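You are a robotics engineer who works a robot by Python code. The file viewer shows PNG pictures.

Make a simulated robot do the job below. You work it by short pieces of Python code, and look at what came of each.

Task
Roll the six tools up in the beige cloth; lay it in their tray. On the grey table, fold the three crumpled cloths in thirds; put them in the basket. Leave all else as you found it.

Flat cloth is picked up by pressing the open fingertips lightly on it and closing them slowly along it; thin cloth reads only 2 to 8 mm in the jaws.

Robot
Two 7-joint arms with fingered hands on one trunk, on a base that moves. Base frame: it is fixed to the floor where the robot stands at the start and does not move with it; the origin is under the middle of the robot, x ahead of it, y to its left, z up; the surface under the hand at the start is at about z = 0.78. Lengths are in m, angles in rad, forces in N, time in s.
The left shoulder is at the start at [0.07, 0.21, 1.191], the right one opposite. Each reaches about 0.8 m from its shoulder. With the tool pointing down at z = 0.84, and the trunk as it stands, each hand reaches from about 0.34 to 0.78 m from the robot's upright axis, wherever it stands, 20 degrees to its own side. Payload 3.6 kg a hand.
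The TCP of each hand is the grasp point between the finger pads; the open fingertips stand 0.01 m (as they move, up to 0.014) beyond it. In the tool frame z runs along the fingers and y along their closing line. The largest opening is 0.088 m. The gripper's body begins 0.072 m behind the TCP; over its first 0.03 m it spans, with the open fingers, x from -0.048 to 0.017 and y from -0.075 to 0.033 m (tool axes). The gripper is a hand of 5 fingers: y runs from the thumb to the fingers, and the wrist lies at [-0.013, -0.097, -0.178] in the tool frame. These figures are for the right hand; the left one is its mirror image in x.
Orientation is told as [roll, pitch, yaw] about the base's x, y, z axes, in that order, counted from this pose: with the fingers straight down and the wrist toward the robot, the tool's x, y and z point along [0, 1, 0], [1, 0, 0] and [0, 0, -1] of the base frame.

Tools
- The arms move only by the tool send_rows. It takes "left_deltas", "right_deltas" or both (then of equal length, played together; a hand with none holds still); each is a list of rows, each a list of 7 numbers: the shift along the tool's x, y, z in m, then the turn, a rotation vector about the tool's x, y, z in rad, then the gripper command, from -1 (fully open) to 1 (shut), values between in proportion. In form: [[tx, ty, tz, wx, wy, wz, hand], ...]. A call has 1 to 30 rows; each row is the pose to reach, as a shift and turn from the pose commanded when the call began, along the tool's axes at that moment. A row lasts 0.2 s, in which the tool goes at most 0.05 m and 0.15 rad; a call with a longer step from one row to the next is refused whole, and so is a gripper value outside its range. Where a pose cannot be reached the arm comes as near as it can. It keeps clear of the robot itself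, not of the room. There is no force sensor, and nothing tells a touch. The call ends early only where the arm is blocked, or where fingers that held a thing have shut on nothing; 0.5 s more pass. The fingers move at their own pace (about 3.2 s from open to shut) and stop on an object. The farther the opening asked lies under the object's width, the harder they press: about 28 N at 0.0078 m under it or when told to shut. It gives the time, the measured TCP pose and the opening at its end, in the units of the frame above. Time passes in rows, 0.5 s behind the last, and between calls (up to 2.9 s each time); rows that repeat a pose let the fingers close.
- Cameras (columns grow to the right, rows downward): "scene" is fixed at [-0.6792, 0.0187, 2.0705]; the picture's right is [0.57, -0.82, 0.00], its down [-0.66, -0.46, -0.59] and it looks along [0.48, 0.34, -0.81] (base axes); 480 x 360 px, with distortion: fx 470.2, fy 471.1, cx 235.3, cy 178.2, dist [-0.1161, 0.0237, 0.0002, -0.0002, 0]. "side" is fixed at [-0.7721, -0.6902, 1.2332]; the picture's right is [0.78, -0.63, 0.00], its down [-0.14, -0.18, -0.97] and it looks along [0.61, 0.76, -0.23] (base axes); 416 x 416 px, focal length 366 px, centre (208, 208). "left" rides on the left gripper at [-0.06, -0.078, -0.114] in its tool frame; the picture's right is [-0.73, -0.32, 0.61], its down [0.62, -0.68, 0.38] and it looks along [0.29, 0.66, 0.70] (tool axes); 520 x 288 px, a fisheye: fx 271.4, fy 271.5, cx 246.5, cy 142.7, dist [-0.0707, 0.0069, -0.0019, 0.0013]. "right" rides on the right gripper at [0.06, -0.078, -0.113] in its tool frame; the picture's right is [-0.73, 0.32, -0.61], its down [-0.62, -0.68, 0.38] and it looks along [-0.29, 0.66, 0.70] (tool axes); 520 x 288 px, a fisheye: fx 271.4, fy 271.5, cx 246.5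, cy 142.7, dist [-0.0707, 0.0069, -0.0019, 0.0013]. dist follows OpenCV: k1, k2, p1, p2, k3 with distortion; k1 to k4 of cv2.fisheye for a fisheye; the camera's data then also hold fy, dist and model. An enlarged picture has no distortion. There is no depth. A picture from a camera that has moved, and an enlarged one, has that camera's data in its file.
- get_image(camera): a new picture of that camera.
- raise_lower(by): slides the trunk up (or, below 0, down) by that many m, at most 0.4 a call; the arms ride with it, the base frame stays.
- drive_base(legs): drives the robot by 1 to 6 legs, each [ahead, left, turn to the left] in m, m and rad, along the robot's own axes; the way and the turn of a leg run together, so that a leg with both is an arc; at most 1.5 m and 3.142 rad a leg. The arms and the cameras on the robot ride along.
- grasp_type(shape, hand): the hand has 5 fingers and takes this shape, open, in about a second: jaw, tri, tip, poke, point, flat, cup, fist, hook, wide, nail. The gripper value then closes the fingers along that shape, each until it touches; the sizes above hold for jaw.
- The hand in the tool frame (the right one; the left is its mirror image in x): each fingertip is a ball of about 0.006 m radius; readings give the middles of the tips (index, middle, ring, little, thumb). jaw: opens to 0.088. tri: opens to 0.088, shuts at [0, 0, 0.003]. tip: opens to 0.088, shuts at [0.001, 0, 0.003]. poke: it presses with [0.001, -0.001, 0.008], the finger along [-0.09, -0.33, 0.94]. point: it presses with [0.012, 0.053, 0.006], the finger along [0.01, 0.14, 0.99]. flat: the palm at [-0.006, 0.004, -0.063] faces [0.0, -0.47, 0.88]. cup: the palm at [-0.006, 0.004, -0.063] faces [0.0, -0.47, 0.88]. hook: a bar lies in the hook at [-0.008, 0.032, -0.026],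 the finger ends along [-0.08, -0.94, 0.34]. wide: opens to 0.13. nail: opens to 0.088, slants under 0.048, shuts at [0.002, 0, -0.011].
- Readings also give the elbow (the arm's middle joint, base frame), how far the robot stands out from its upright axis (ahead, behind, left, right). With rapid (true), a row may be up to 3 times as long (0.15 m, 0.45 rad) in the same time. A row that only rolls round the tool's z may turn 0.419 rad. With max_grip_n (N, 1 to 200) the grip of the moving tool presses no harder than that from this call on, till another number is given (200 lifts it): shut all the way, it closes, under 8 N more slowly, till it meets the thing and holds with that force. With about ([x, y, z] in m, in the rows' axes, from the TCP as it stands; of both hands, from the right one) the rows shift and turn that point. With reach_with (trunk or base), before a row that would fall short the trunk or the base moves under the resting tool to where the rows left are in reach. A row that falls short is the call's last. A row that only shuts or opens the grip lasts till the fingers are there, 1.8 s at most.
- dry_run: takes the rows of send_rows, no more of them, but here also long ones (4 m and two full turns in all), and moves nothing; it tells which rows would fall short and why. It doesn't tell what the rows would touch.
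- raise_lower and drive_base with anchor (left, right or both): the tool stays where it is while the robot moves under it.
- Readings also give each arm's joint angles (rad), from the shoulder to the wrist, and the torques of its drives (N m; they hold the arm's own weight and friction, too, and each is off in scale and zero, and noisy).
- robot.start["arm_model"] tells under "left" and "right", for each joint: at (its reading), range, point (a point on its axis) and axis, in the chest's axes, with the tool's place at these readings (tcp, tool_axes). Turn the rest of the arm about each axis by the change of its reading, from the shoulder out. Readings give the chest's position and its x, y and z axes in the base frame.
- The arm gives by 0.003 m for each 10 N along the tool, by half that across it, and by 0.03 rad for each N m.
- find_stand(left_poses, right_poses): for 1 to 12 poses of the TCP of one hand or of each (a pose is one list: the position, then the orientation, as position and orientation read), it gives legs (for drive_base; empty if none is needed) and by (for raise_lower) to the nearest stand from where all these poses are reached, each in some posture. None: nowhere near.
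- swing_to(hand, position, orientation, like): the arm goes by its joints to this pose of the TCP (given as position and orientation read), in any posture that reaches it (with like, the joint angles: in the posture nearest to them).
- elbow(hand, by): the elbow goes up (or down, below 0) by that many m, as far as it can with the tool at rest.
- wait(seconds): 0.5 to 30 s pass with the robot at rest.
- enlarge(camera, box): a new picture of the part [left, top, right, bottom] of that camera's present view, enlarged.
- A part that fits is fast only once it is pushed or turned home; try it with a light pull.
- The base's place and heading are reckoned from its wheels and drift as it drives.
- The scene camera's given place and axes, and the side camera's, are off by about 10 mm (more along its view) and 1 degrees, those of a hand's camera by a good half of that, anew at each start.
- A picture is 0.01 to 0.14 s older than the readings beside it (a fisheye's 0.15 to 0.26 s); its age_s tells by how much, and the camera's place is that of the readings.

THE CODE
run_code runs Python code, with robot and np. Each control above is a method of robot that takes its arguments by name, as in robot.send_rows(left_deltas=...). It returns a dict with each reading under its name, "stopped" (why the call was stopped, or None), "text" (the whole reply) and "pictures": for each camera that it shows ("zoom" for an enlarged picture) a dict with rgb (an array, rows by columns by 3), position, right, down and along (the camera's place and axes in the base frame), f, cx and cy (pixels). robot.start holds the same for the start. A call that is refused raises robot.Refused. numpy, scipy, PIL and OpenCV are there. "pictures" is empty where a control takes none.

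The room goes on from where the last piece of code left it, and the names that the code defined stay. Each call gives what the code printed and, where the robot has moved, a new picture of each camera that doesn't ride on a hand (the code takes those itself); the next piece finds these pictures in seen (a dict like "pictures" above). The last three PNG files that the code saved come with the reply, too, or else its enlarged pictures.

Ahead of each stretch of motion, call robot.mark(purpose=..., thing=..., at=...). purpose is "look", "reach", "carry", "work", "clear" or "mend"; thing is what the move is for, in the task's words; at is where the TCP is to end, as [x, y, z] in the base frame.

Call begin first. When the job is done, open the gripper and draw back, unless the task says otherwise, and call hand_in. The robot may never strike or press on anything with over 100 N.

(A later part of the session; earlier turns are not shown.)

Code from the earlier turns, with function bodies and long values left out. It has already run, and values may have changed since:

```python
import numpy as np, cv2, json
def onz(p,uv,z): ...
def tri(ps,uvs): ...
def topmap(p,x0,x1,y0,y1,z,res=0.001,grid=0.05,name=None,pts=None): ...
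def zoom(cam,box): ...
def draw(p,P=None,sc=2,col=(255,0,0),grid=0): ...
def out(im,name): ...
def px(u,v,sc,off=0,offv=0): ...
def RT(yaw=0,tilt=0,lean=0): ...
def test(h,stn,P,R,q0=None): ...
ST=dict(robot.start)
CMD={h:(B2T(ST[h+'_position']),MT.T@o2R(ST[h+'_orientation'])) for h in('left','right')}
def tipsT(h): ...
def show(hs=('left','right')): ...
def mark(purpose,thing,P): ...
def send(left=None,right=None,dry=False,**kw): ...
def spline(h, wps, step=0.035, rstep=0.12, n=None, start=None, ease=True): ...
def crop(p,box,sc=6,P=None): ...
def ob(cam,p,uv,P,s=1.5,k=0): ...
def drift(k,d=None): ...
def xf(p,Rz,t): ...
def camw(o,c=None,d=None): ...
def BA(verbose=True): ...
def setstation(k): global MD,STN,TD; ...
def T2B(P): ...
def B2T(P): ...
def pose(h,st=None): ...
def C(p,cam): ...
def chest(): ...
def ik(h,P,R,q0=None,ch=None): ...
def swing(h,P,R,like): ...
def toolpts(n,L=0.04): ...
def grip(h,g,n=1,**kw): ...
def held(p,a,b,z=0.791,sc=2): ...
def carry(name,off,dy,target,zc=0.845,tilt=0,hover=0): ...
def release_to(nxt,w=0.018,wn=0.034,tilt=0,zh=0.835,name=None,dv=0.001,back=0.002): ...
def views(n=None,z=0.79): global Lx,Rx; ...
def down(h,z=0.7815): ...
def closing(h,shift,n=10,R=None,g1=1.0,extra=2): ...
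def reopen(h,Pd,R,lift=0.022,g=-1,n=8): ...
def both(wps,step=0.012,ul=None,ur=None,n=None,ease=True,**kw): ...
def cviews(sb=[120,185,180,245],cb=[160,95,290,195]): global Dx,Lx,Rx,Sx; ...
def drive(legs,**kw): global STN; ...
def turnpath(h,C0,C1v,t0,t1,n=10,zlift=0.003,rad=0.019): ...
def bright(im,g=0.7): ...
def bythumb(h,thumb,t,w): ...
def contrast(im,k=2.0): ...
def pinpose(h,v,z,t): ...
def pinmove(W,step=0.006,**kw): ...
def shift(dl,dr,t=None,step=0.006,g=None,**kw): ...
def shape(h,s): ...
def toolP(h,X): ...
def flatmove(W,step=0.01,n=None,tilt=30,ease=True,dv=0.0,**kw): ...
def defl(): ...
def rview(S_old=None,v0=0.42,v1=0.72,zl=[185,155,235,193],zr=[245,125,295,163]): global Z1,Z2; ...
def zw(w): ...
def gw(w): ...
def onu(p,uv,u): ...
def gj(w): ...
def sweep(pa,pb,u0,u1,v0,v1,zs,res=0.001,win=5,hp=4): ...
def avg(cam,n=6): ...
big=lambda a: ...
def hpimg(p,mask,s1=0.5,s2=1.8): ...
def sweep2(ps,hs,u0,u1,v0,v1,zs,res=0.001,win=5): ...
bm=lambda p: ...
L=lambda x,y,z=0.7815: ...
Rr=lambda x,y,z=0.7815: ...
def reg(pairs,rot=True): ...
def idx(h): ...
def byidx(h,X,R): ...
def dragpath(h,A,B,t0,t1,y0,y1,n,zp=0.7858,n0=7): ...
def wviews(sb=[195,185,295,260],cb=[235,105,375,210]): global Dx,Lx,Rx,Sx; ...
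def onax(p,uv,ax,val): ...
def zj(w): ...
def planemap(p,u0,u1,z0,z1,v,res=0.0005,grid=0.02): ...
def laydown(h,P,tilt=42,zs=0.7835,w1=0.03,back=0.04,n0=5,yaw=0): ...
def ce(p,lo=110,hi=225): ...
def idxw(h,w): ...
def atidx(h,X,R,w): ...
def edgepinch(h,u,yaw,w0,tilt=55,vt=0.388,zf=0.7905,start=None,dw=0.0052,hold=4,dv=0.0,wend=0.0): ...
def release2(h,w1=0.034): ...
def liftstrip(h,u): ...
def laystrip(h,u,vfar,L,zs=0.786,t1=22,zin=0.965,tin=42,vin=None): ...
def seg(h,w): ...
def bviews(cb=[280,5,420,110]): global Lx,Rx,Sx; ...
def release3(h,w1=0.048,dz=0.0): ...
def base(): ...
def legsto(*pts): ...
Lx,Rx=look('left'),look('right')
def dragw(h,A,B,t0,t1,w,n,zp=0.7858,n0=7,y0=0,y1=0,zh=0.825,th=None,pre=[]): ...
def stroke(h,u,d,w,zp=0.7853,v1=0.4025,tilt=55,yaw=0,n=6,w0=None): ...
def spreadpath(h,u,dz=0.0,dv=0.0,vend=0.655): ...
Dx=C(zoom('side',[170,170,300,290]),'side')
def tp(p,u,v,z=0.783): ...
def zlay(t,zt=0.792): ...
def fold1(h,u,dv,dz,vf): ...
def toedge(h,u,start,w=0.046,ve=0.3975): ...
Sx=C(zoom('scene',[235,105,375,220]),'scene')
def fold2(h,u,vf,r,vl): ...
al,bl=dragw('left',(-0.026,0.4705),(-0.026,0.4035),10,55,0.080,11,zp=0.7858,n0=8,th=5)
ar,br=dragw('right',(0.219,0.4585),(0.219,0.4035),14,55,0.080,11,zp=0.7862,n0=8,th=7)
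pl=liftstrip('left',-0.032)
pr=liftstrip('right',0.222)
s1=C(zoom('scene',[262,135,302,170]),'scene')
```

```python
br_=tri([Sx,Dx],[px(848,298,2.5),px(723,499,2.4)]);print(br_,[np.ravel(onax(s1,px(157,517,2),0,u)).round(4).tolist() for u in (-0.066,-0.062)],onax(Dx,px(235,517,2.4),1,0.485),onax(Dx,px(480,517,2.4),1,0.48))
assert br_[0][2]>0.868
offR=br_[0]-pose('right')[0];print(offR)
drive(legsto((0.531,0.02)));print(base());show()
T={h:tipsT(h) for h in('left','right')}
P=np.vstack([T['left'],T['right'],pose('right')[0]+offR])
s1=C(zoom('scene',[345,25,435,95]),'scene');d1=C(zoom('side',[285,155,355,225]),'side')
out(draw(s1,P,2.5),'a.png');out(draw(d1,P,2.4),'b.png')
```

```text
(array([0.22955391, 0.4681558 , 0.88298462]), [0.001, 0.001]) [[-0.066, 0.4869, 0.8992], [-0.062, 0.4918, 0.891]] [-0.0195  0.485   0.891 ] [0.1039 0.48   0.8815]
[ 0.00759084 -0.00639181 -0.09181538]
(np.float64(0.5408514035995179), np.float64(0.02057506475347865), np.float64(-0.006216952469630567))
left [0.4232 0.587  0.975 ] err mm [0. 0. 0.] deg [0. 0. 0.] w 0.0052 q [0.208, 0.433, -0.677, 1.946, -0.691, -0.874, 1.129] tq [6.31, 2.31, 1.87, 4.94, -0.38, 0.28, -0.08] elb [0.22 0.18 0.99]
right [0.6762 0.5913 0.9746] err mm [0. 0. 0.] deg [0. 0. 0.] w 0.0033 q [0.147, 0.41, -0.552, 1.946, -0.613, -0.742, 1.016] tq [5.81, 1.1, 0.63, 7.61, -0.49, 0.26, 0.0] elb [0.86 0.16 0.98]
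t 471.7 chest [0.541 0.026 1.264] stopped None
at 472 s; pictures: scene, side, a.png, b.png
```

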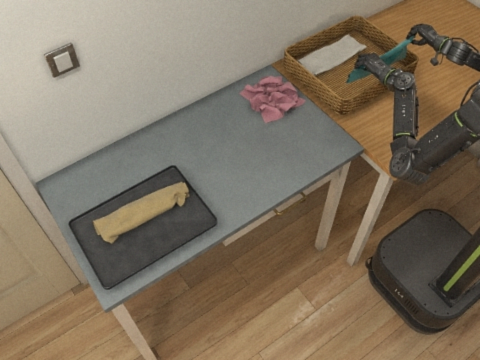

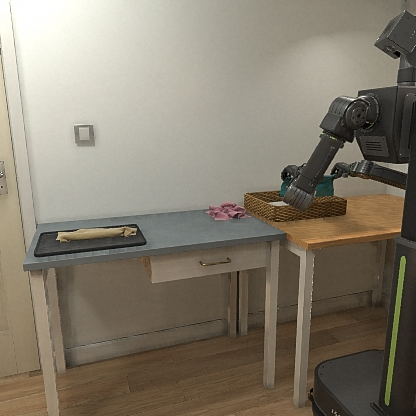

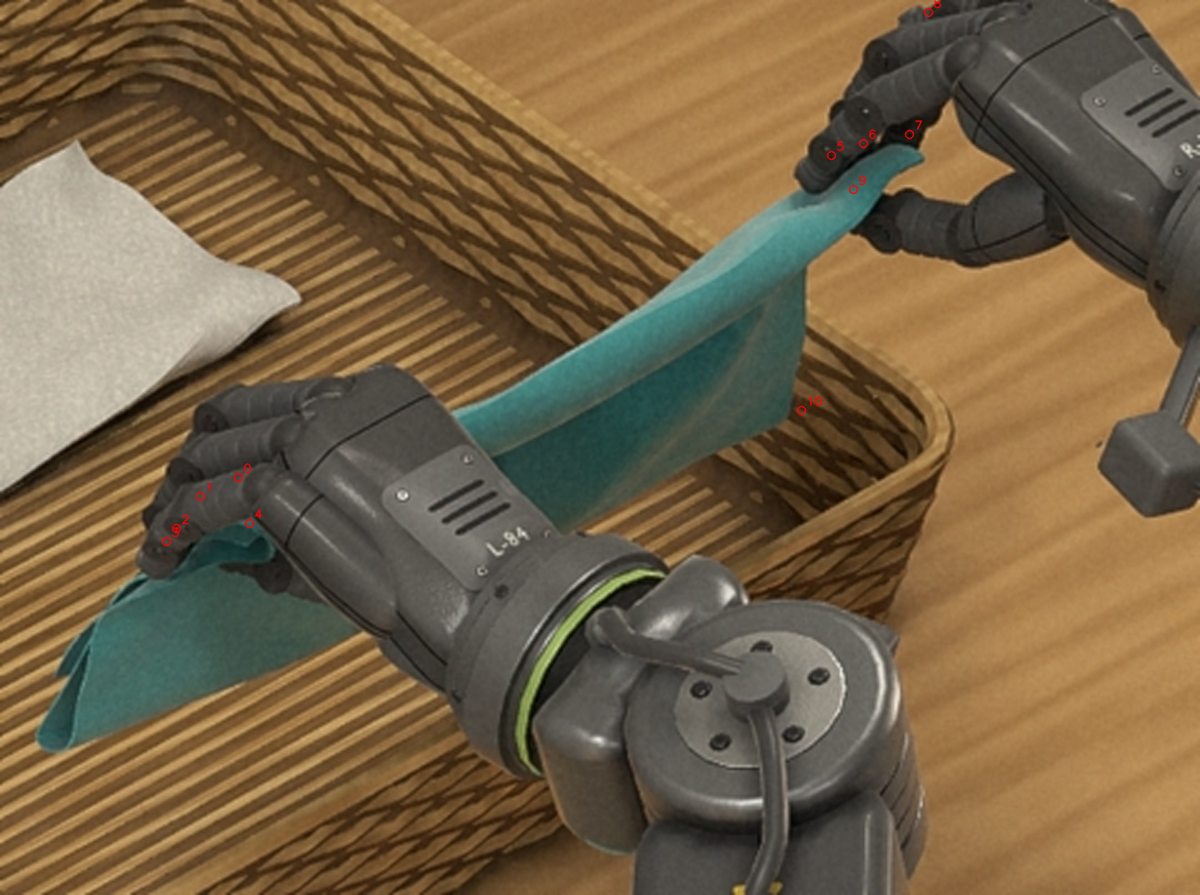

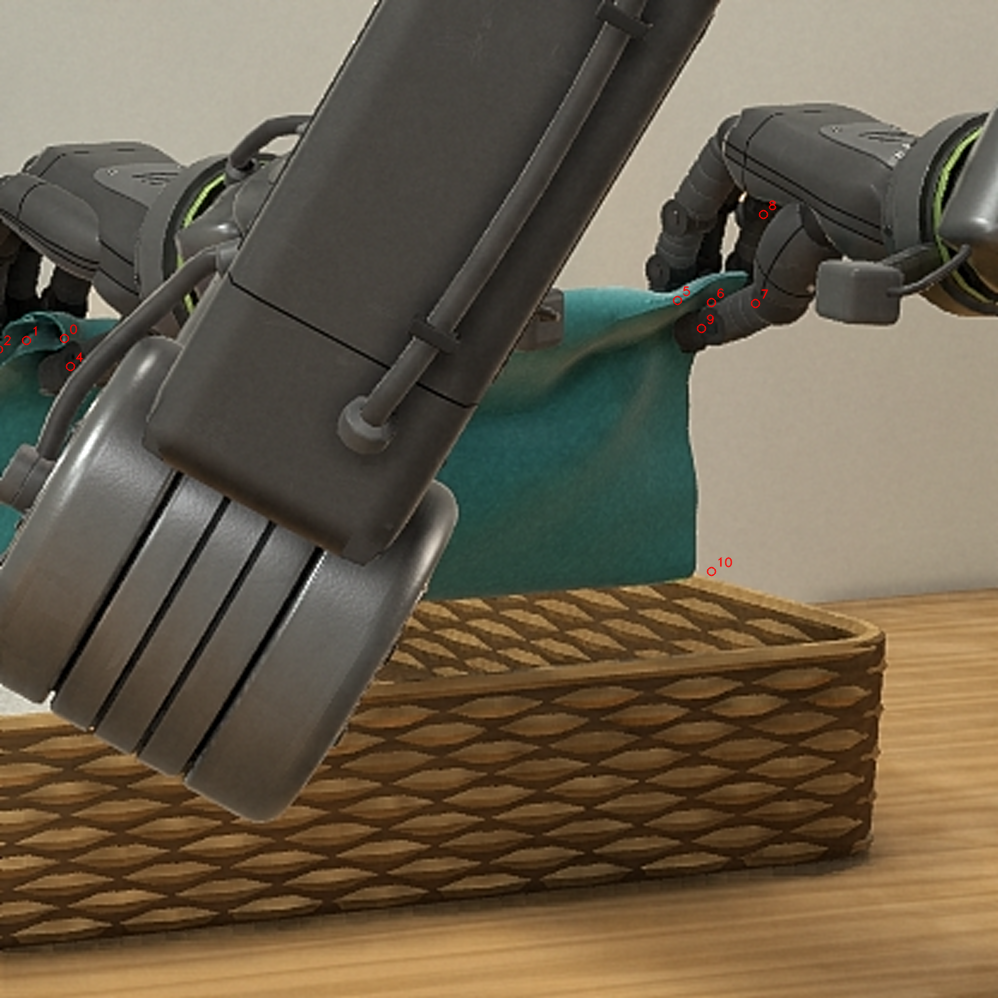

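```python
m1=np.ravel(onz(s1,px(153,563,2.5),T['left'][3][2]));m2=np.ravel(onz(s1,px(812,175,2.5),T['right'][0][2]))
reg([(T['left'][3],m1),(T['right'][0],m2)],rot=False)
def rimclear(h,path):
    sx=1 if h=='right' else -1;res={}
    for nm,q,r in [('cam',(0.063*sx,-0.086,-0.122),0.022),('wrist',(-0.013*sx,-0.097,-0.178),0.05),('cuff',(-0.013*sx,-0.06,-0.125),0.038),('thenar',(0,-0.035,-0.07),0.022),('little',(-0.038*sx,0.02,-0.05),0.014)]:
        d=[]
        for P,R,g in path:
            X=P+R@np.array(q)
            d.append(min(np.hypot(max(X[2]-0.855,0),X[1]-0.563),np.hypot(max(X[2]-0.855,0),X[0]-0.336),np.hypot(max(X[2]-0.855,0),X[0]-0.748))-r-0.006)
        res[nm]=round(float(min(d)),3)
    return res
def laystrip(h,u,vfar,L,off,zs=0.786,t1=8,tin=36,n1=10):
    s,c=np.sin(np.radians(t1)),np.cos(np.radians(t1));zp=zs+0.0095+0.0065*s+0.002*c
    v0=vfar-0.008-off;P=CMD[h][0]
    a=spline(h,[((0.3*P[0]+0.7*u,v0-0.055,zs+L+0.075),RT(0,tin+5),1),((u,v0,zs+L+0.008),RT(0,tin),1)],n=n1)
    return a+spline(h,[((u,vfar-0.012-0.25*L,zs+0.80*L),RT(0,0.68*tin+0.32*t1),1),((u,vfar-0.70*L,zs+0.42*L),RT(0,0.25*tin+0.75*t1),1),((u,vfar-L+0.002,zp),RT(0,t1),1)],n=10,start=a[-1])
pl=laystrip('left',0.422,0.764,0.086,0.008);pr=laystrip('right',0.676,0.767,0.095,-0.004)
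print(np.round([np.r_[a[0],b[0],np.linalg.norm(a[0]-b[0])] for a,b in zip(pl,pr)],3))
print(rimclear('left',pl),rimclear('right',pr))
print(send(pl,pr,dry=True)[:200])
```

```text
shift [-0.0103 -0.0037] rot deg 0.0 res mm [[-1.1, 0.6], [1.1, -0.6]]
[[0.414 0.593 0.975 0.667 0.598 0.974 0.253]
 [0.415 0.613 0.973 0.668 0.62  0.973 0.253]
 [0.416 0.638 0.968 0.669 0.647 0.971 0.253]
 [0.418 0.662 0.961 0.671 0.672 0.966 0.254]
 [0.419 0.683 0.952 0.672 0.694 0.96  0.254]
 [0.42  0.701 0.942 0.673 0.714 0.953 0.254]
 [0.421 0.718 0.926 0.674 0.732 0.939 0.254]
 [0.421 0.734 0.906 0.675 0.748 0.917 0.255]
 [0.422 0.744 0.888 0.676 0.759 0.898 0.255]
 [0.422 0.748 0.88  0.676 0.763 0.889 0.255]
 [0.422 0.746 0.877 0.676 0.758 0.885 0.254]
 [0.422 0.741 0.869 0.676 0.748 0.877 0.254]
 [0.422 0.734 0.86  0.676 0.736 0.867 0.254]
 [0.422 0.727 0.85  0.676 0.726 0.857 0.254]
 [0.422 0.72  0.841 0.676 0.718 0.847 0.254]
 [0.422 0.713 0.832 0.676 0.709 0.836 0.254]
 [0.422 0.704 0.823 0.676 0.7   0.825 0.254]
 [0.422 0.694 0.812 0.676 0.688 0.813 0.254]
 [0.422 0.685 0.803 0.676 0.679 0.803 0.254]
 [0.422 0.68  0.798 0.676 0.674 0.798 0.254]]
{'cam': 0.026, 'wrist': 0.05, 'cuff': 0.027, 'thenar': 0.045, 'little': 0.028} {'cam': 0.025, 'wrist': 0.051, 'cuff': 0.024, 'thenar': 0.039, 'little': 0.014}
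every row is in reach
left fingertips at the last pose, as now bent (base frame): [[0.668, 0.508, 0.796], [0.654, 0.513, 0.796], [0.64, 0.514, 0.798], [0.627, 0.517, 0.809], [0.659, 0.497, 0.797]]
rig
at 472 s; pictures: scene, side
```

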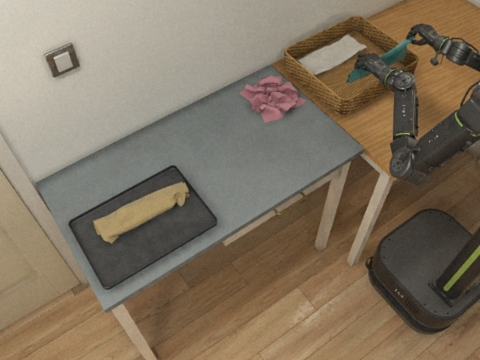

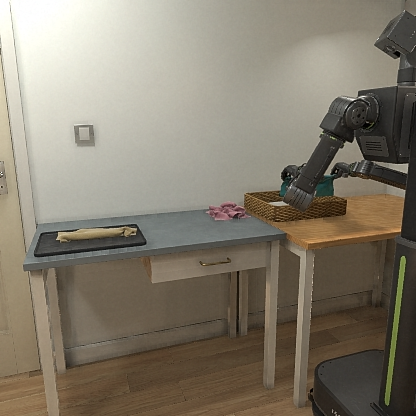

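```python
pl=laystrip('left',0.418,0.764,0.086,0.008,zs=0.788,t1=10);pr=laystrip('right',0.672,0.767,0.095,-0.004,zs=0.788,t1=10)
print(rimclear('left',pl),rimclear('right',pr))
mark('carry','teal cloth',pr[-1][0])
send(pl,pr);show();bviews()
```

```text
{'cam': 0.024, 'wrist': 0.048, 'cuff': 0.025, 'thenar': 0.043, 'little': 0.024} {'cam': 0.023, 'wrist': 0.049, 'cuff': 0.022, 'thenar': 0.037, 'little': 0.018}
left [0.4179 0.6805 0.8014] err mm [-0.1  0.5  0.8] deg [ 0.1 -0.1  0.1] w 0.0048 q [0.668, 0.185, -0.801, 0.951, 0.021, -0.71, 0.806] tq [9.37, 0.46, 1.44, 3.47, -0.09, 0.14, -0.15] elb [0.28 0.3  1.04]
right [0.672  0.6741 0.8015] err mm [0.  0.1 0.9] deg [ 0.  -0.2 -0.2] w 0.003 q [0.63, 0.246, -0.763, 1.021, 0.059, -0.714, 0.745] tq [9.02, -0.15, 0.08, 5.71, -0.14, 0.15, -0.11] elb [0.8  0.28 1.03]
t 476.3 chest [0.53  0.024 1.265] stopped None
at 476 s; pictures: scene, side, a.png, b.png
```

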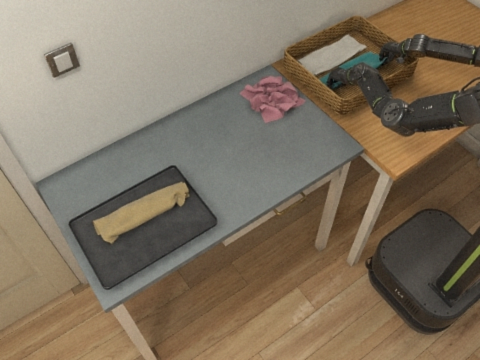

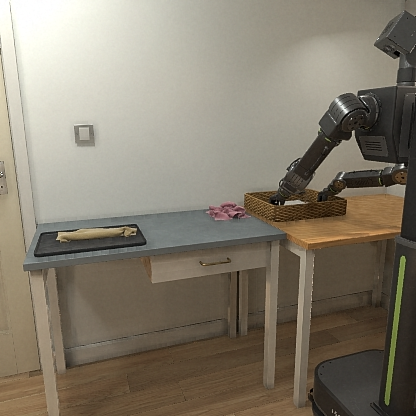

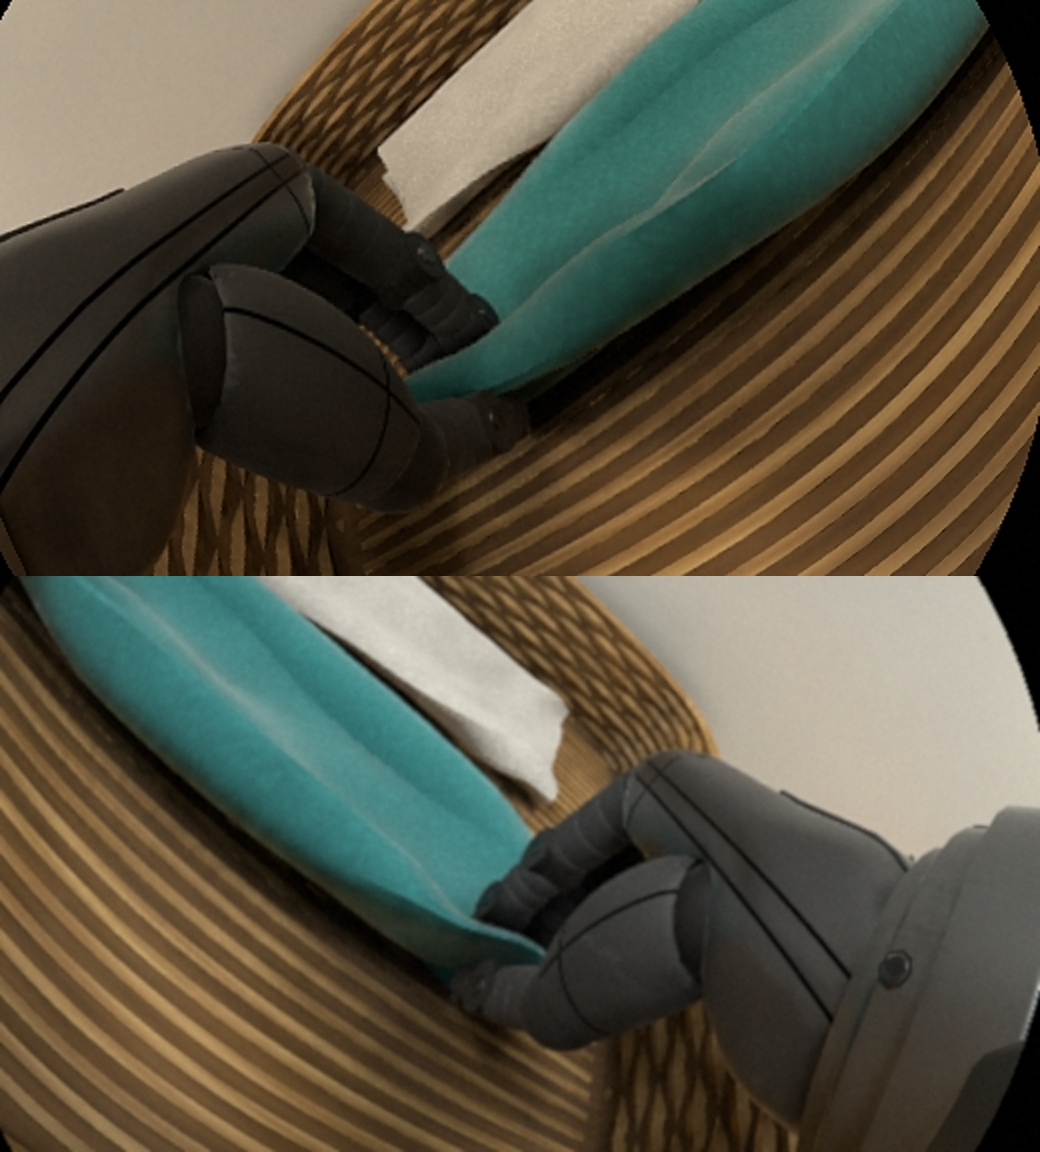

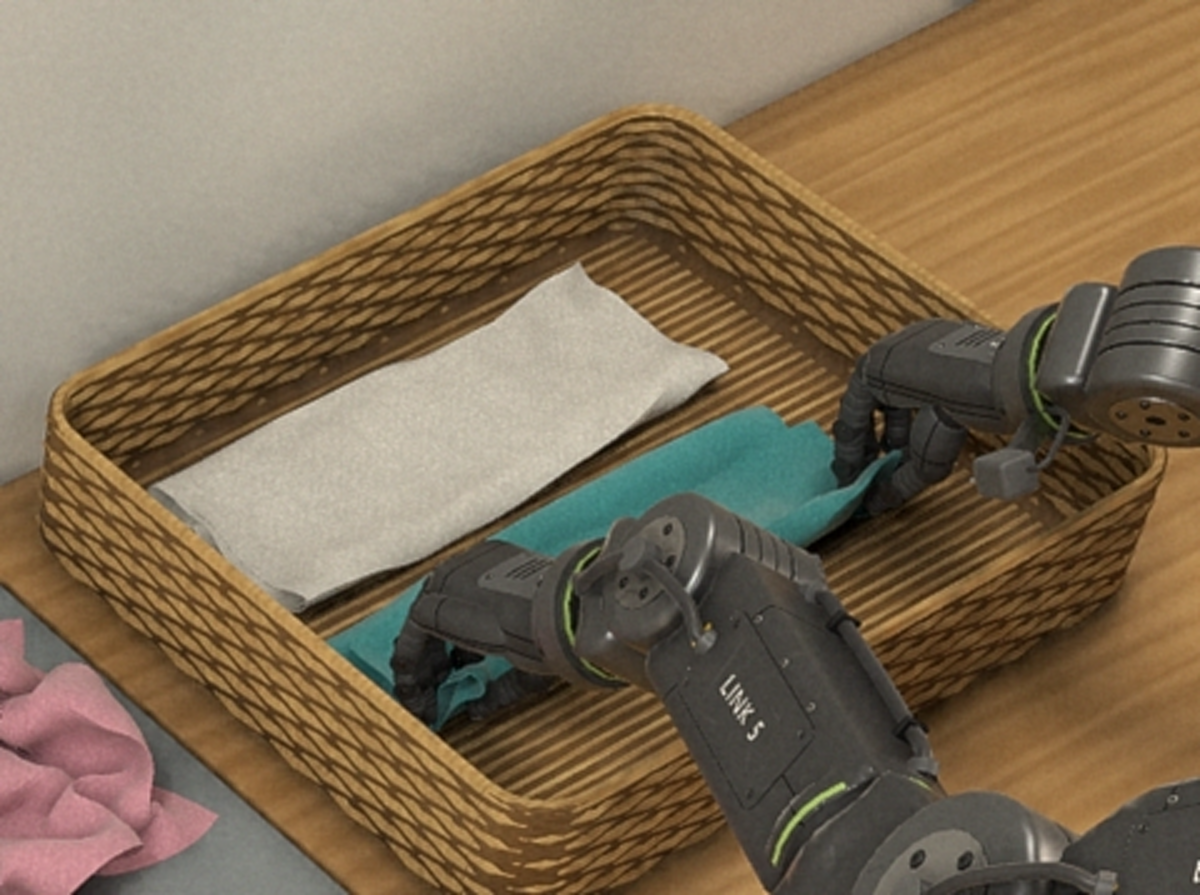

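```python
Sp=C(zoom('scene',[234,68,310,128]),'scene');out(draw(Sp,None,2.5),'a.png')
Dp=C(zoom('side',[203,193,257,231]),'side');out(draw(Dp,None,2.6),'b.png')
out(topmap(Sp,0.05,0.33,0.66,0.92,0.783,0.00027,0.02),'c.png')
```

```text
at 476 s; pictures: a.png, b.png, c.png
```

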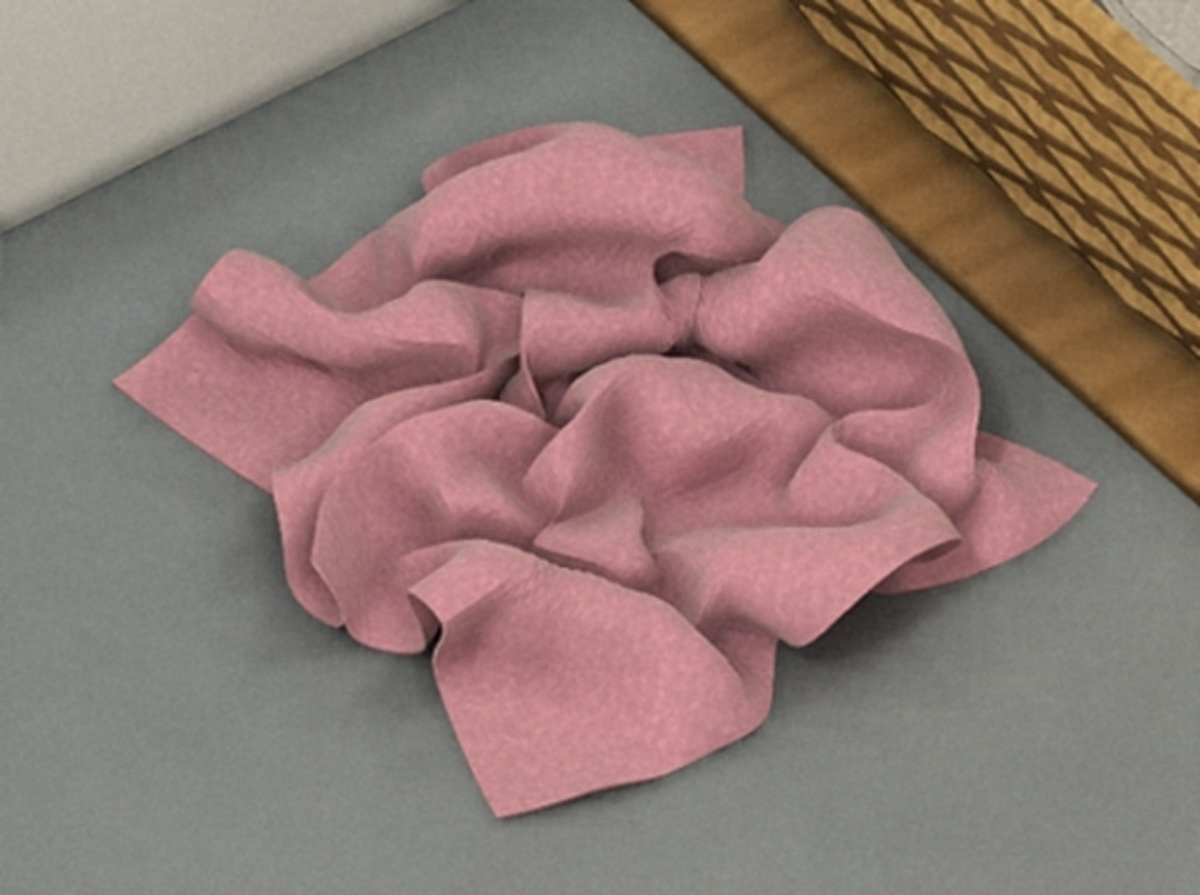

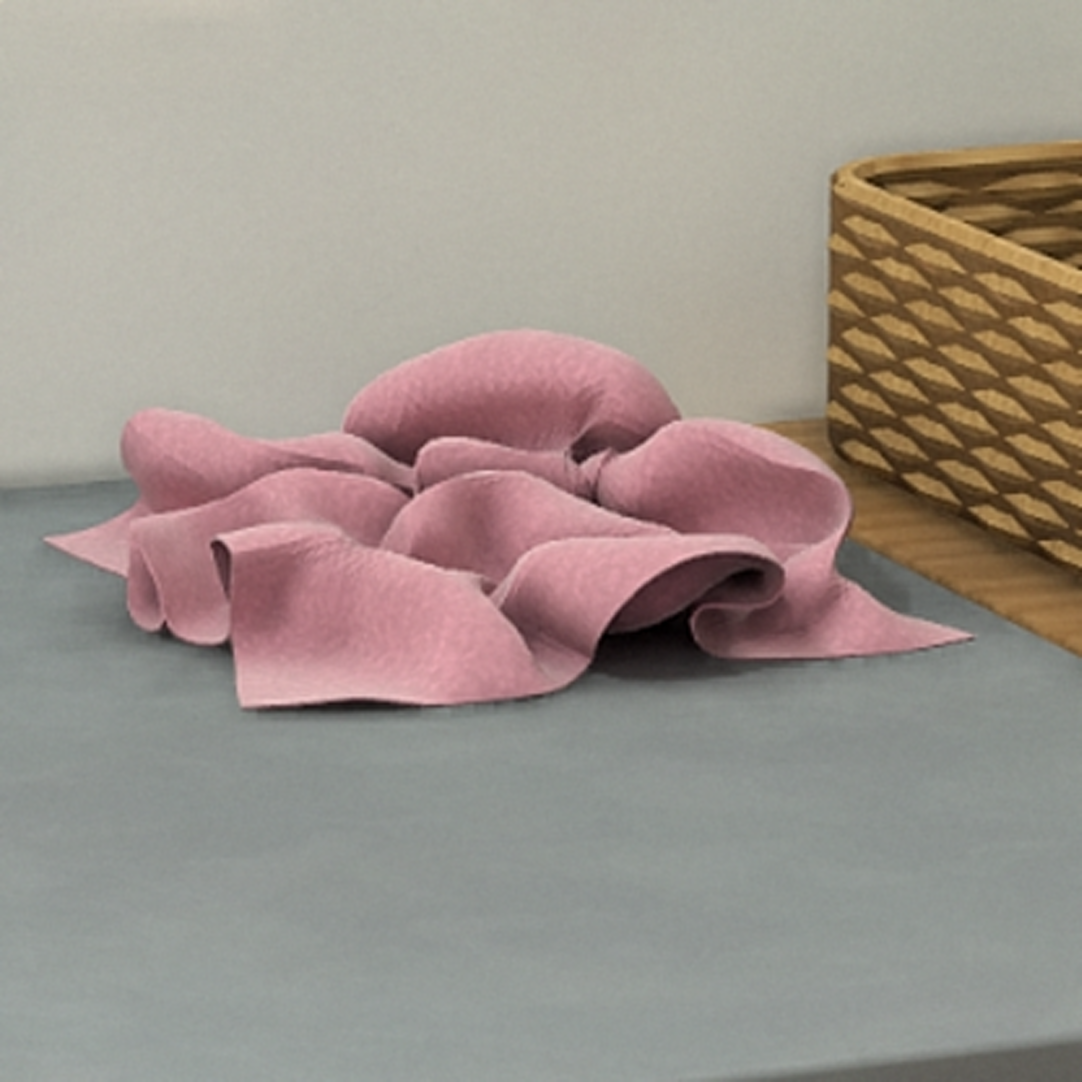

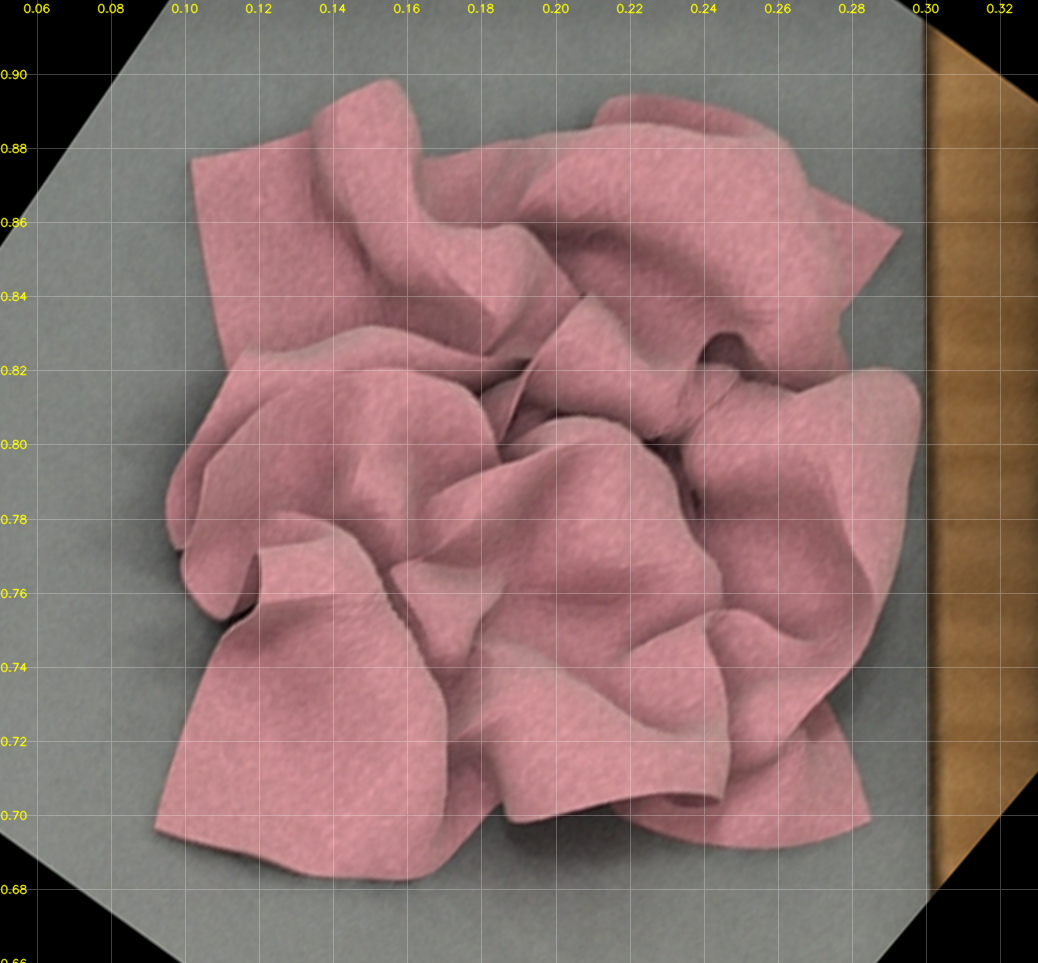

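```python
for stn in [(0.14,0.02,1.265),(0.12,0.035,1.265),(0.12,0.02,1.22)]:
    print(stn)
    for nm,L,Rr in [('start',atidx('left',[0.125,0.722,0.785],RT(-20,-4),0.08),atidx('right',[0.263,0.708,0.785],RT(5,-4),0.08)),
                ('mid',atidx('left',[0.03,0.48,0.785],RT(-8,-4),0.08),atidx('right',[0.212,0.47,0.785],RT(5,-4),0.08)),
                ('edge',atidx('left',[0.02,0.4035,0.785],RT(-6,55),0.08),atidx('right',[0.215,0.4035,0.785],RT(6,55),0.08)),
                ('pinch',((0.015,0.388,0.786),RT(-6,55)),((0.22,0.388,0.786),RT(6,55))),
                ('high',((0.0,0.475,1.165),RT(0,72)),((0.257,0.475,1.165),RT(0,72)))]:
        print('  ',nm,[[np.round(x,3).tolist() for x in test(h,stn,p[0],p[1],ST[h+'_joint angles'])] for h,p in(('left',L),('right',Rr))])
print([j['range'] for j in robot.start['arm_model']['left']['joints']] if 'joints' in robot.start['arm_model']['left'] else robot.start['arm_model']['left'].keys())
```

```text
(0.14, 0.02, 1.265)
   start [[[1.02, -0.07, -1.42, 0.32, 1.13, -0.54, 0.14], 0.012, 0.0, [-0.02, 0.35, 1.11]], [[0.8, 0.2, -0.89, 0.79, 0.46, -0.8, 0.47], 0.0, 0.0, [0.39, 0.32, 1.06]]]
   mid [[[0.2, 0.59, -0.87, 1.88, 0.11, -1.14, 0.85], 0.0, 0.0, [-0.22, 0.16, 1.01]], [[0.15, 0.44, -0.86, 1.87, -0.03, -1.24, 0.87], 0.0, 0.0, [0.46, 0.15, 0.98]]]
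   edge [[[-0.16, 0.47, -0.99, 1.35, -1.96, -1.08, 2.43], 0.0, 0.0, [-0.19, 0.06, 0.98]], [[-0.15, 0.36, -1.01, 1.31, -1.97, -1.08, 2.35], 0.0, 0.0, [0.44, 0.06, 0.97]]]
   pinch [[[-0.2, 0.52, -0.93, 1.54, -1.91, -0.99, 2.31], 0.0, 0.0, [-0.2, 0.05, 0.99]], [[-0.19, 0.4, -0.96, 1.5, -1.91, -0.99, 2.22], 0.0, 0.0, [0.45, 0.05, 0.98]]]
   high [[[-0.09, 0.4, -0.46, 2.46, -1.0, -0.72, 1.03], 0.018, 0.02, [-0.18, 0.09, 0.98]], [[-0.06, 0.32, -0.55, 2.46, -1.03, -0.75, 0.95], 0.009, 0.01, [0.43, 0.1, 0.97]]]
(0.12, 0.035, 1.265)
   start [[[0.97, -0.16, -0.92, 0.26, 0.67, -0.59, 0.07], 0.0, 0.0, [-0.02, 0.36, 1.11]], [[0.74, 0.29, -0.88, 0.94, 0.46, -0.84, 0.49], 0.0, 0.0, [0.4, 0.32, 1.06]]]
   mid [[[0.17, 0.55, -0.88, 1.91, 0.05, -1.18, 0.87], 0.0, 0.0, [-0.23, 0.17, 1.0]], [[0.1, 0.51, -0.84, 1.94, -0.02, -1.23, 0.88], 0.0, 0.0, [0.46, 0.15, 0.99]]]
   edge [[[-0.18, 0.44, -1.02, 1.35, -1.97, -1.1, 2.39], 0.0, 0.0, [-0.2, 0.07, 0.98]], [[-0.19, 0.41, -1.0, 1.34, -1.99, -1.09, 2.38], 0.0, 0.0, [0.43, 0.06, 0.98]]]
   pinch [[[-0.22, 0.48, -0.96, 1.54, -1.91, -1.02, 2.27], 0.0, 0.0, [-0.21, 0.06, 0.99]], [[-0.23, 0.46, -0.94, 1.53, -1.94, -1.0, 2.25], 0.0, 0.0, [0.45, 0.05, 0.98]]]
   high [[[-0.1, 0.37, -0.56, 2.46, -1.1, -0.76, 1.03], 0.025, 0.03, [-0.19, 0.1, 0.97]], [[-0.14, 0.37, -0.49, 2.46, -1.07, -0.71, 1.03], 0.031, 0.04, [0.43, 0.09, 0.97]]]
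(0.12, 0.02, 1.22)
   start [[[0.98, -0.06, -0.97, 0.51, 0.65, -0.76, 0.19], 0.0, 0.0, [-0.05, 0.35, 1.07]], [[0.8, 0.32, -0.89, 1.01, 0.51, -0.94, 0.49], 0.0, 0.0, [0.41, 0.32, 1.03]]]
   mid [[[0.27, 0.58, -0.9, 2.0, 0.14, -1.3, 0.87], 0.0, 0.0, [-0.24, 0.18, 0.97]], [[0.2, 0.54, -0.85, 2.03, 0.07, -1.35, 0.88], 0.0, 0.0, [0.47, 0.16, 0.95]]]
   edge [[[-0.23, 0.5, -0.94, 1.58, -1.9, -1.0, 2.24], 0.0, 0.0, [-0.22, 0.04, 0.94]], [[-0.24, 0.47, -0.92, 1.58, -1.92, -0.98, 2.23], 0.0, 0.0, [0.45, 0.04, 0.94]]]
   pinch [[[-0.26, 0.53, -0.88, 1.74, -1.83, -0.92, 2.12], 0.0, 0.0, [-0.22, 0.03, 0.95]], [[-0.28, 0.49, -0.86, 1.74, -1.85, -0.9, 2.1], 0.0, 0.0, [0.46, 0.03, 0.94]]]
   high [[[0.07, 0.32, -0.54, 2.46, -0.86, -0.86, 0.8], 0.039, 0.06, [-0.17, 0.13, 0.93]], [[0.04, 0.33, -0.47, 2.46, -0.82, -0.81, 0.79], 0.045, 0.06, [0.42, 0.13, 0.93]]]
dict_keys(['at', 'range', 'point', 'axis', 'slides', 'tcp', 'tool_axes'])
at 476 s; pictures: none, as the robot has not moved
```

```python
pl,pr=[release3(h,0.042) for h in('left','right')]
pl+=spline('left',[(pl[-1][0]+[0,0.0,0.035],RT(0,9),gj(0.052)),((0.425,0.645,0.88),RT(-3,7),gj(0.068)),((0.45,0.62,0.915),RT(-8,5),gj(0.08))],start=pl[-1],n=8)
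pr+=spline('right',[(pr[-1][0]+[0,0.0,0.035],RT(0,9),gj(0.052)),((0.674,0.642,0.88),RT(1,7),gj(0.068)),((0.685,0.62,0.915),RT(3,5),gj(0.08))],start=pr[-1],n=8)
print(rimclear('left',pl),rimclear('right',pr),[(p[0]+p[1]@np.array([0,-(1-p[2])*0.022-0.006,0.001])).round(3).tolist() for p in pr[6:]])
print(send(pl,pr,dry=True)[:60])
```

```text
{'cam': 0.024, 'wrist': 0.049, 'cuff': 0.02, 'thenar': 0.025, 'little': 0.024} {'cam': 0.023, 'wrist': 0.05, 'cuff': 0.019, 'thenar': 0.019, 'little': 0.018} [[0.672, 0.628, 0.798], [0.672, 0.627, 0.805], [0.672, 0.625, 0.82], [0.672, 0.622, 0.839], [0.673, 0.613, 0.858], [0.675, 0.601, 0.876], [0.679, 0.59, 0.893], [0.685, 0.579, 0.905], [0.687, 0.574, 0.91]]
every row is in reach
left fingertips at the last pose, as n
at 476 s; pictures: scene, side
```

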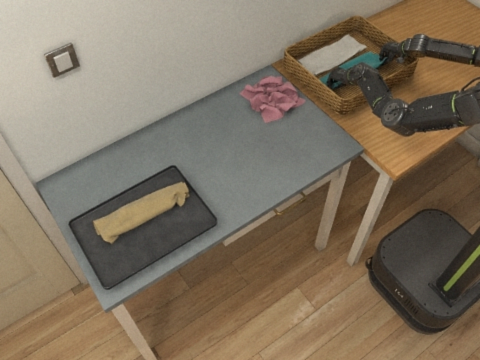

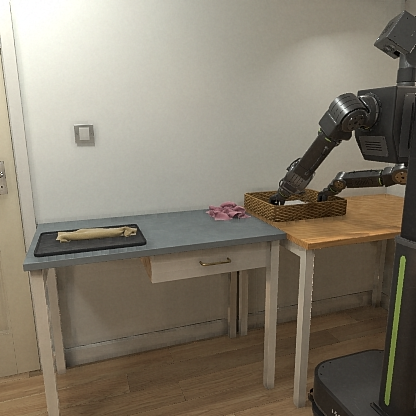

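```python
mark('clear','teal cloth',pr[-1][0])
send(pl,pr);show();bviews()
out(topmap(Sx,0.32,0.78,0.58,0.92,0.792,0.0004,0.02),'c.png')
```

```text
left [0.45   0.6198 0.9146] err mm [ 0.  -0.2 -0.4] deg [-0.  -0.2  0.1] w 0.0799 q [0.656, 0.354, -0.813, 1.564, 0.264, -1.192, 0.672] tq [9.53, 0.77, 2.47, 4.51, -0.17, 0.36, -0.1] elb [0.23 0.29 1.04]
right [0.6842 0.6201 0.9153] err mm [-0.8  0.1  0.3] deg [ 0.1  0.2 -0.1] w 0.0762 q [0.593, 0.475, -0.707, 1.62, 0.304, -1.18, 0.649] tq [8.82, 1.59, 2.39, 6.65, -0.29, 0.22, -0.05] elb [0.86 0.27 1.04]
t 479.9 chest [0.53  0.024 1.265] stopped None
at 480 s; pictures: scene, side, a.png, b.png, c.png
```

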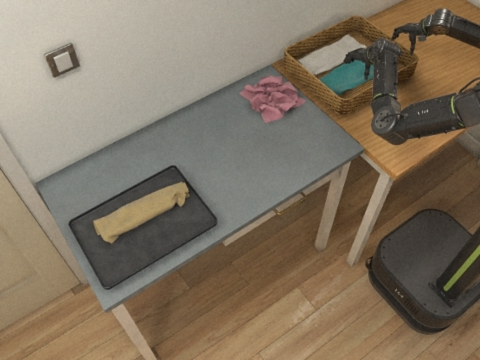

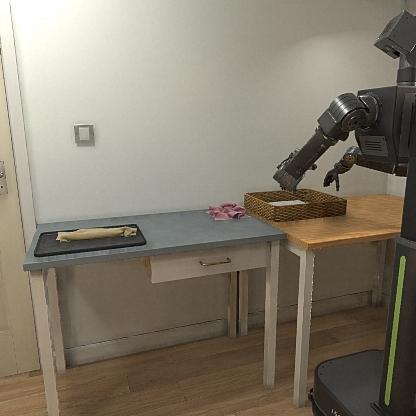

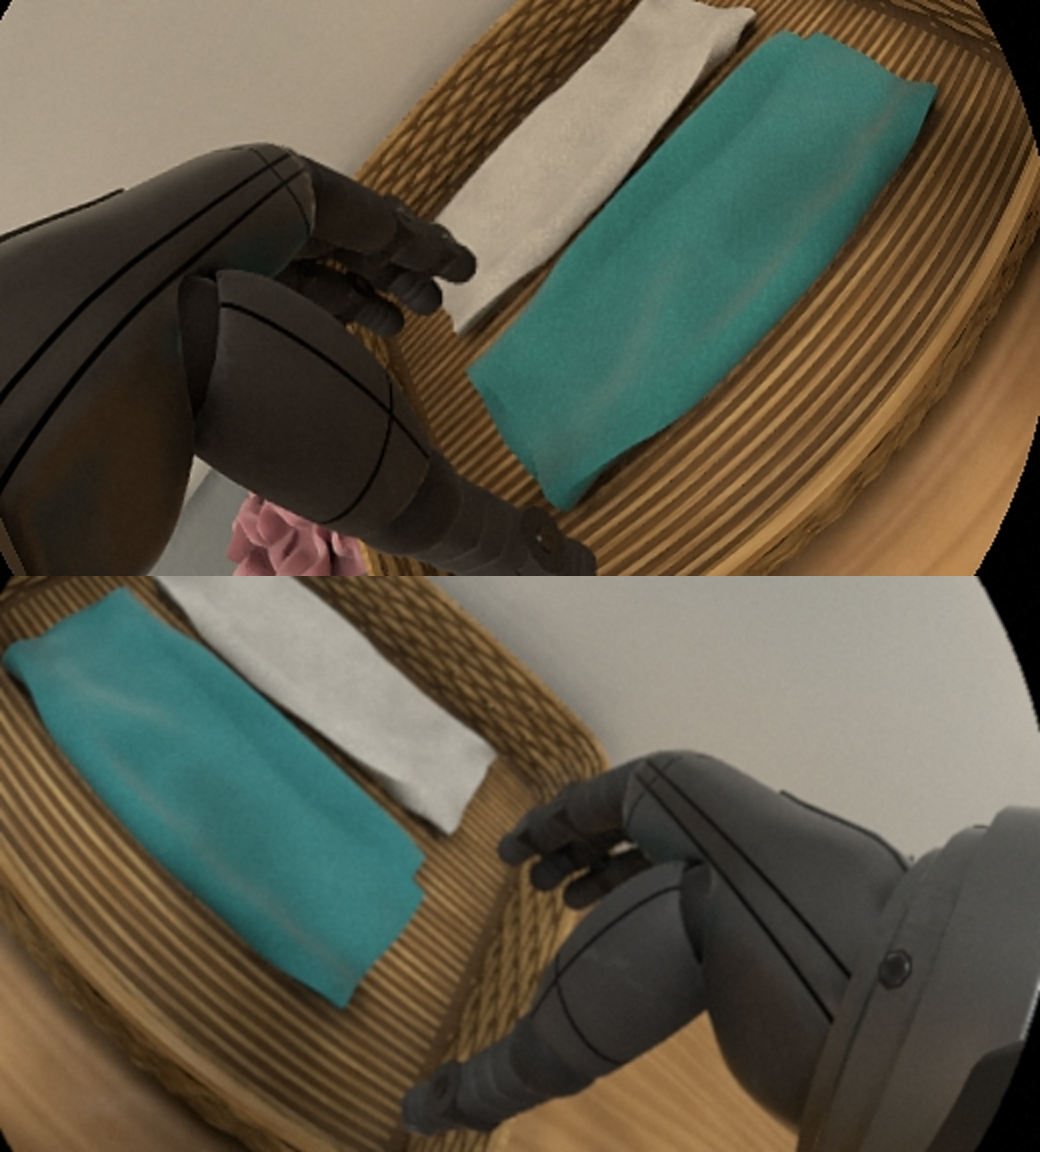

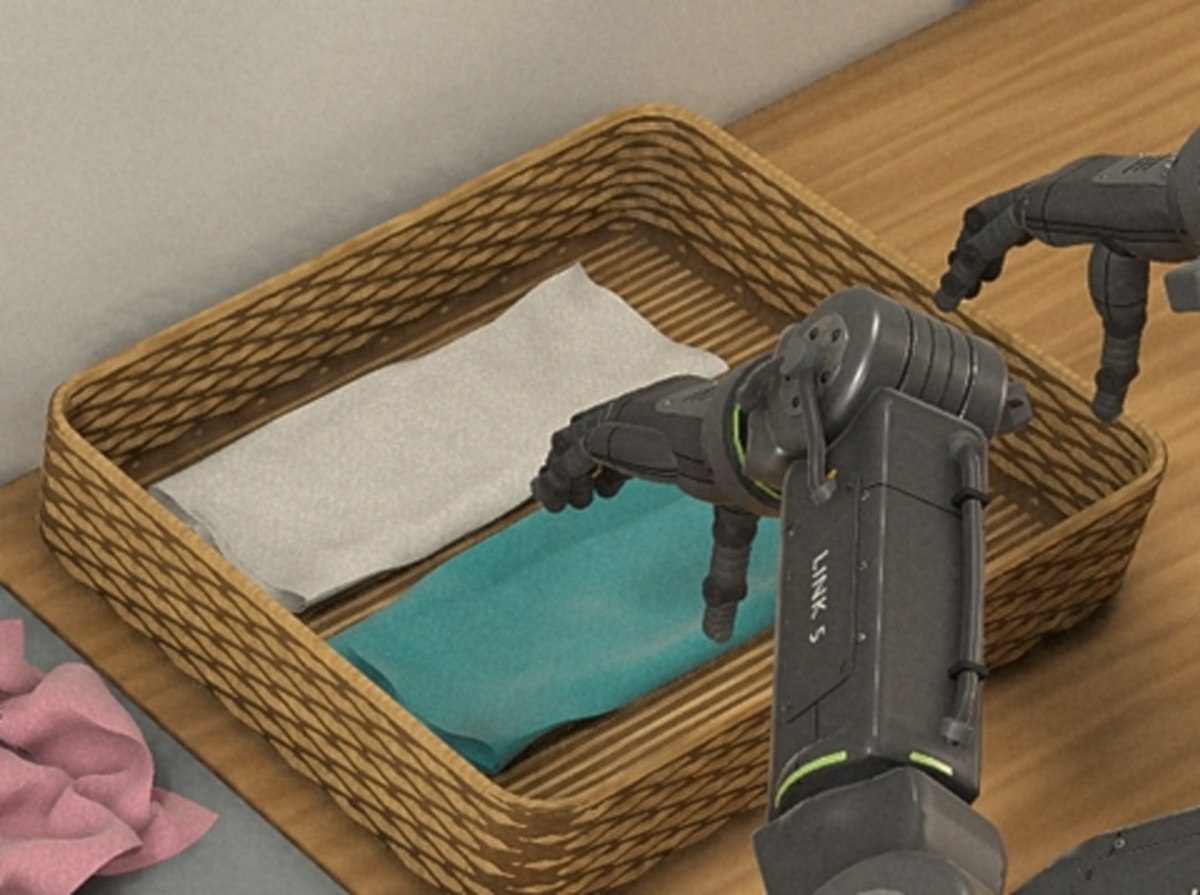

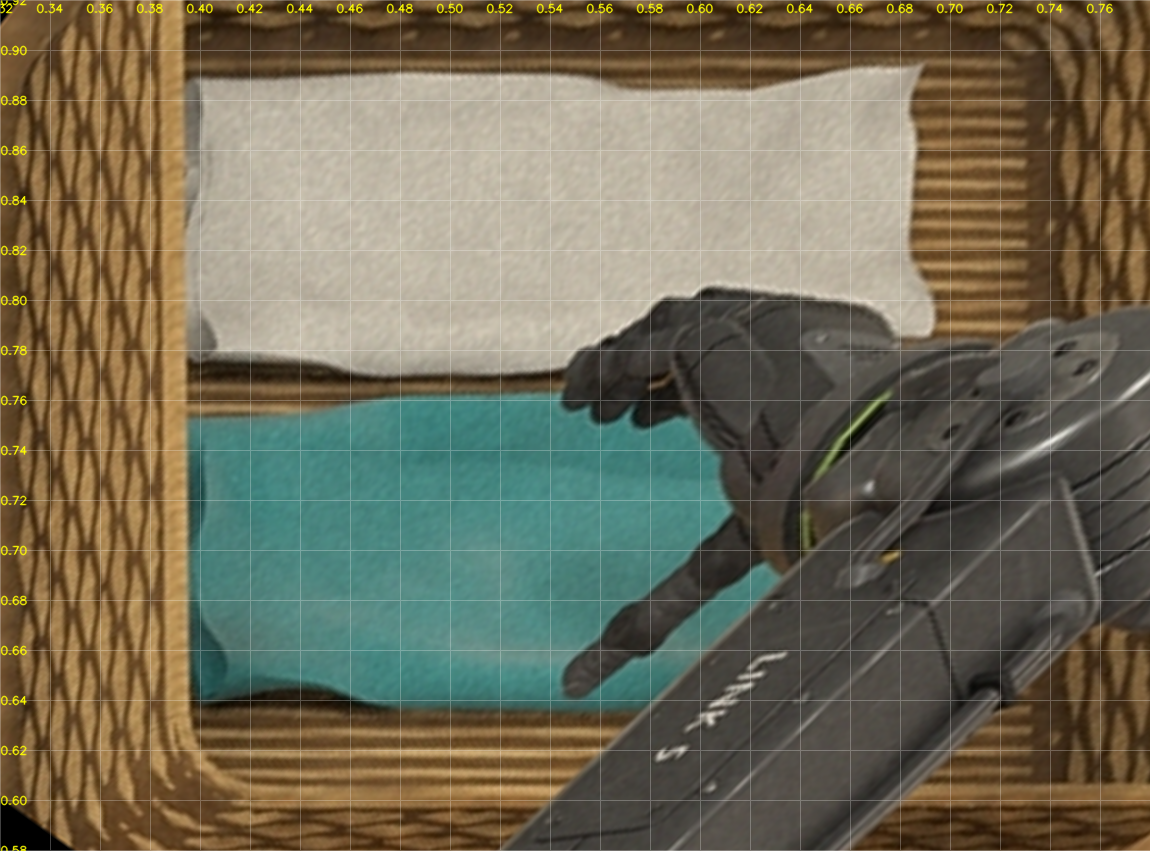

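```python
for n,l,r in [('c1R',(783,32),(425,860)),('hemR',(818,32),(424,897)),('c2R',(937,86),(345,1008)),('c1L',(468,372),(124,588)),('c2L',(565,510),(3,658)),('w c2R',(755,12),(450,834))]:
    print(n,tri([Lx,Rx],[px(*l,2),px(r[0],r[1]-576,2)]))
a=C(zoom('left',[220,0,480,270]),'left');b=C(zoom('right',[0,0,240,240]),'right')
out(topmap(a,0.36,0.72,0.60,0.80,0.794,0.0003,0.02),'a.png');out(topmap(b,0.36,0.72,0.60,0.80,0.794,0.0003,0.02),'b.png')
```

```text
c1R (array([0.68027566, 0.75551426, 0.79344957]), [0.001, 0.001])
hemR (array([0.69155063, 0.73286932, 0.79295565]), [0.0012, 0.0012])
c2R (array([0.6819292 , 0.63836834, 0.80218396]), [0.0005, 0.0005])
c1L (array([0.38731596, 0.75509382, 0.79008295]), [0.0009, 0.0009])
c2L (array([0.40198213, 0.63922139, 0.79955264]), [0.0, 0.0])
w c2R (array([0.68322305, 0.77911568, 0.80154658]), [0.0008, 0.0008])
at 480 s; pictures: a.png, b.png
```

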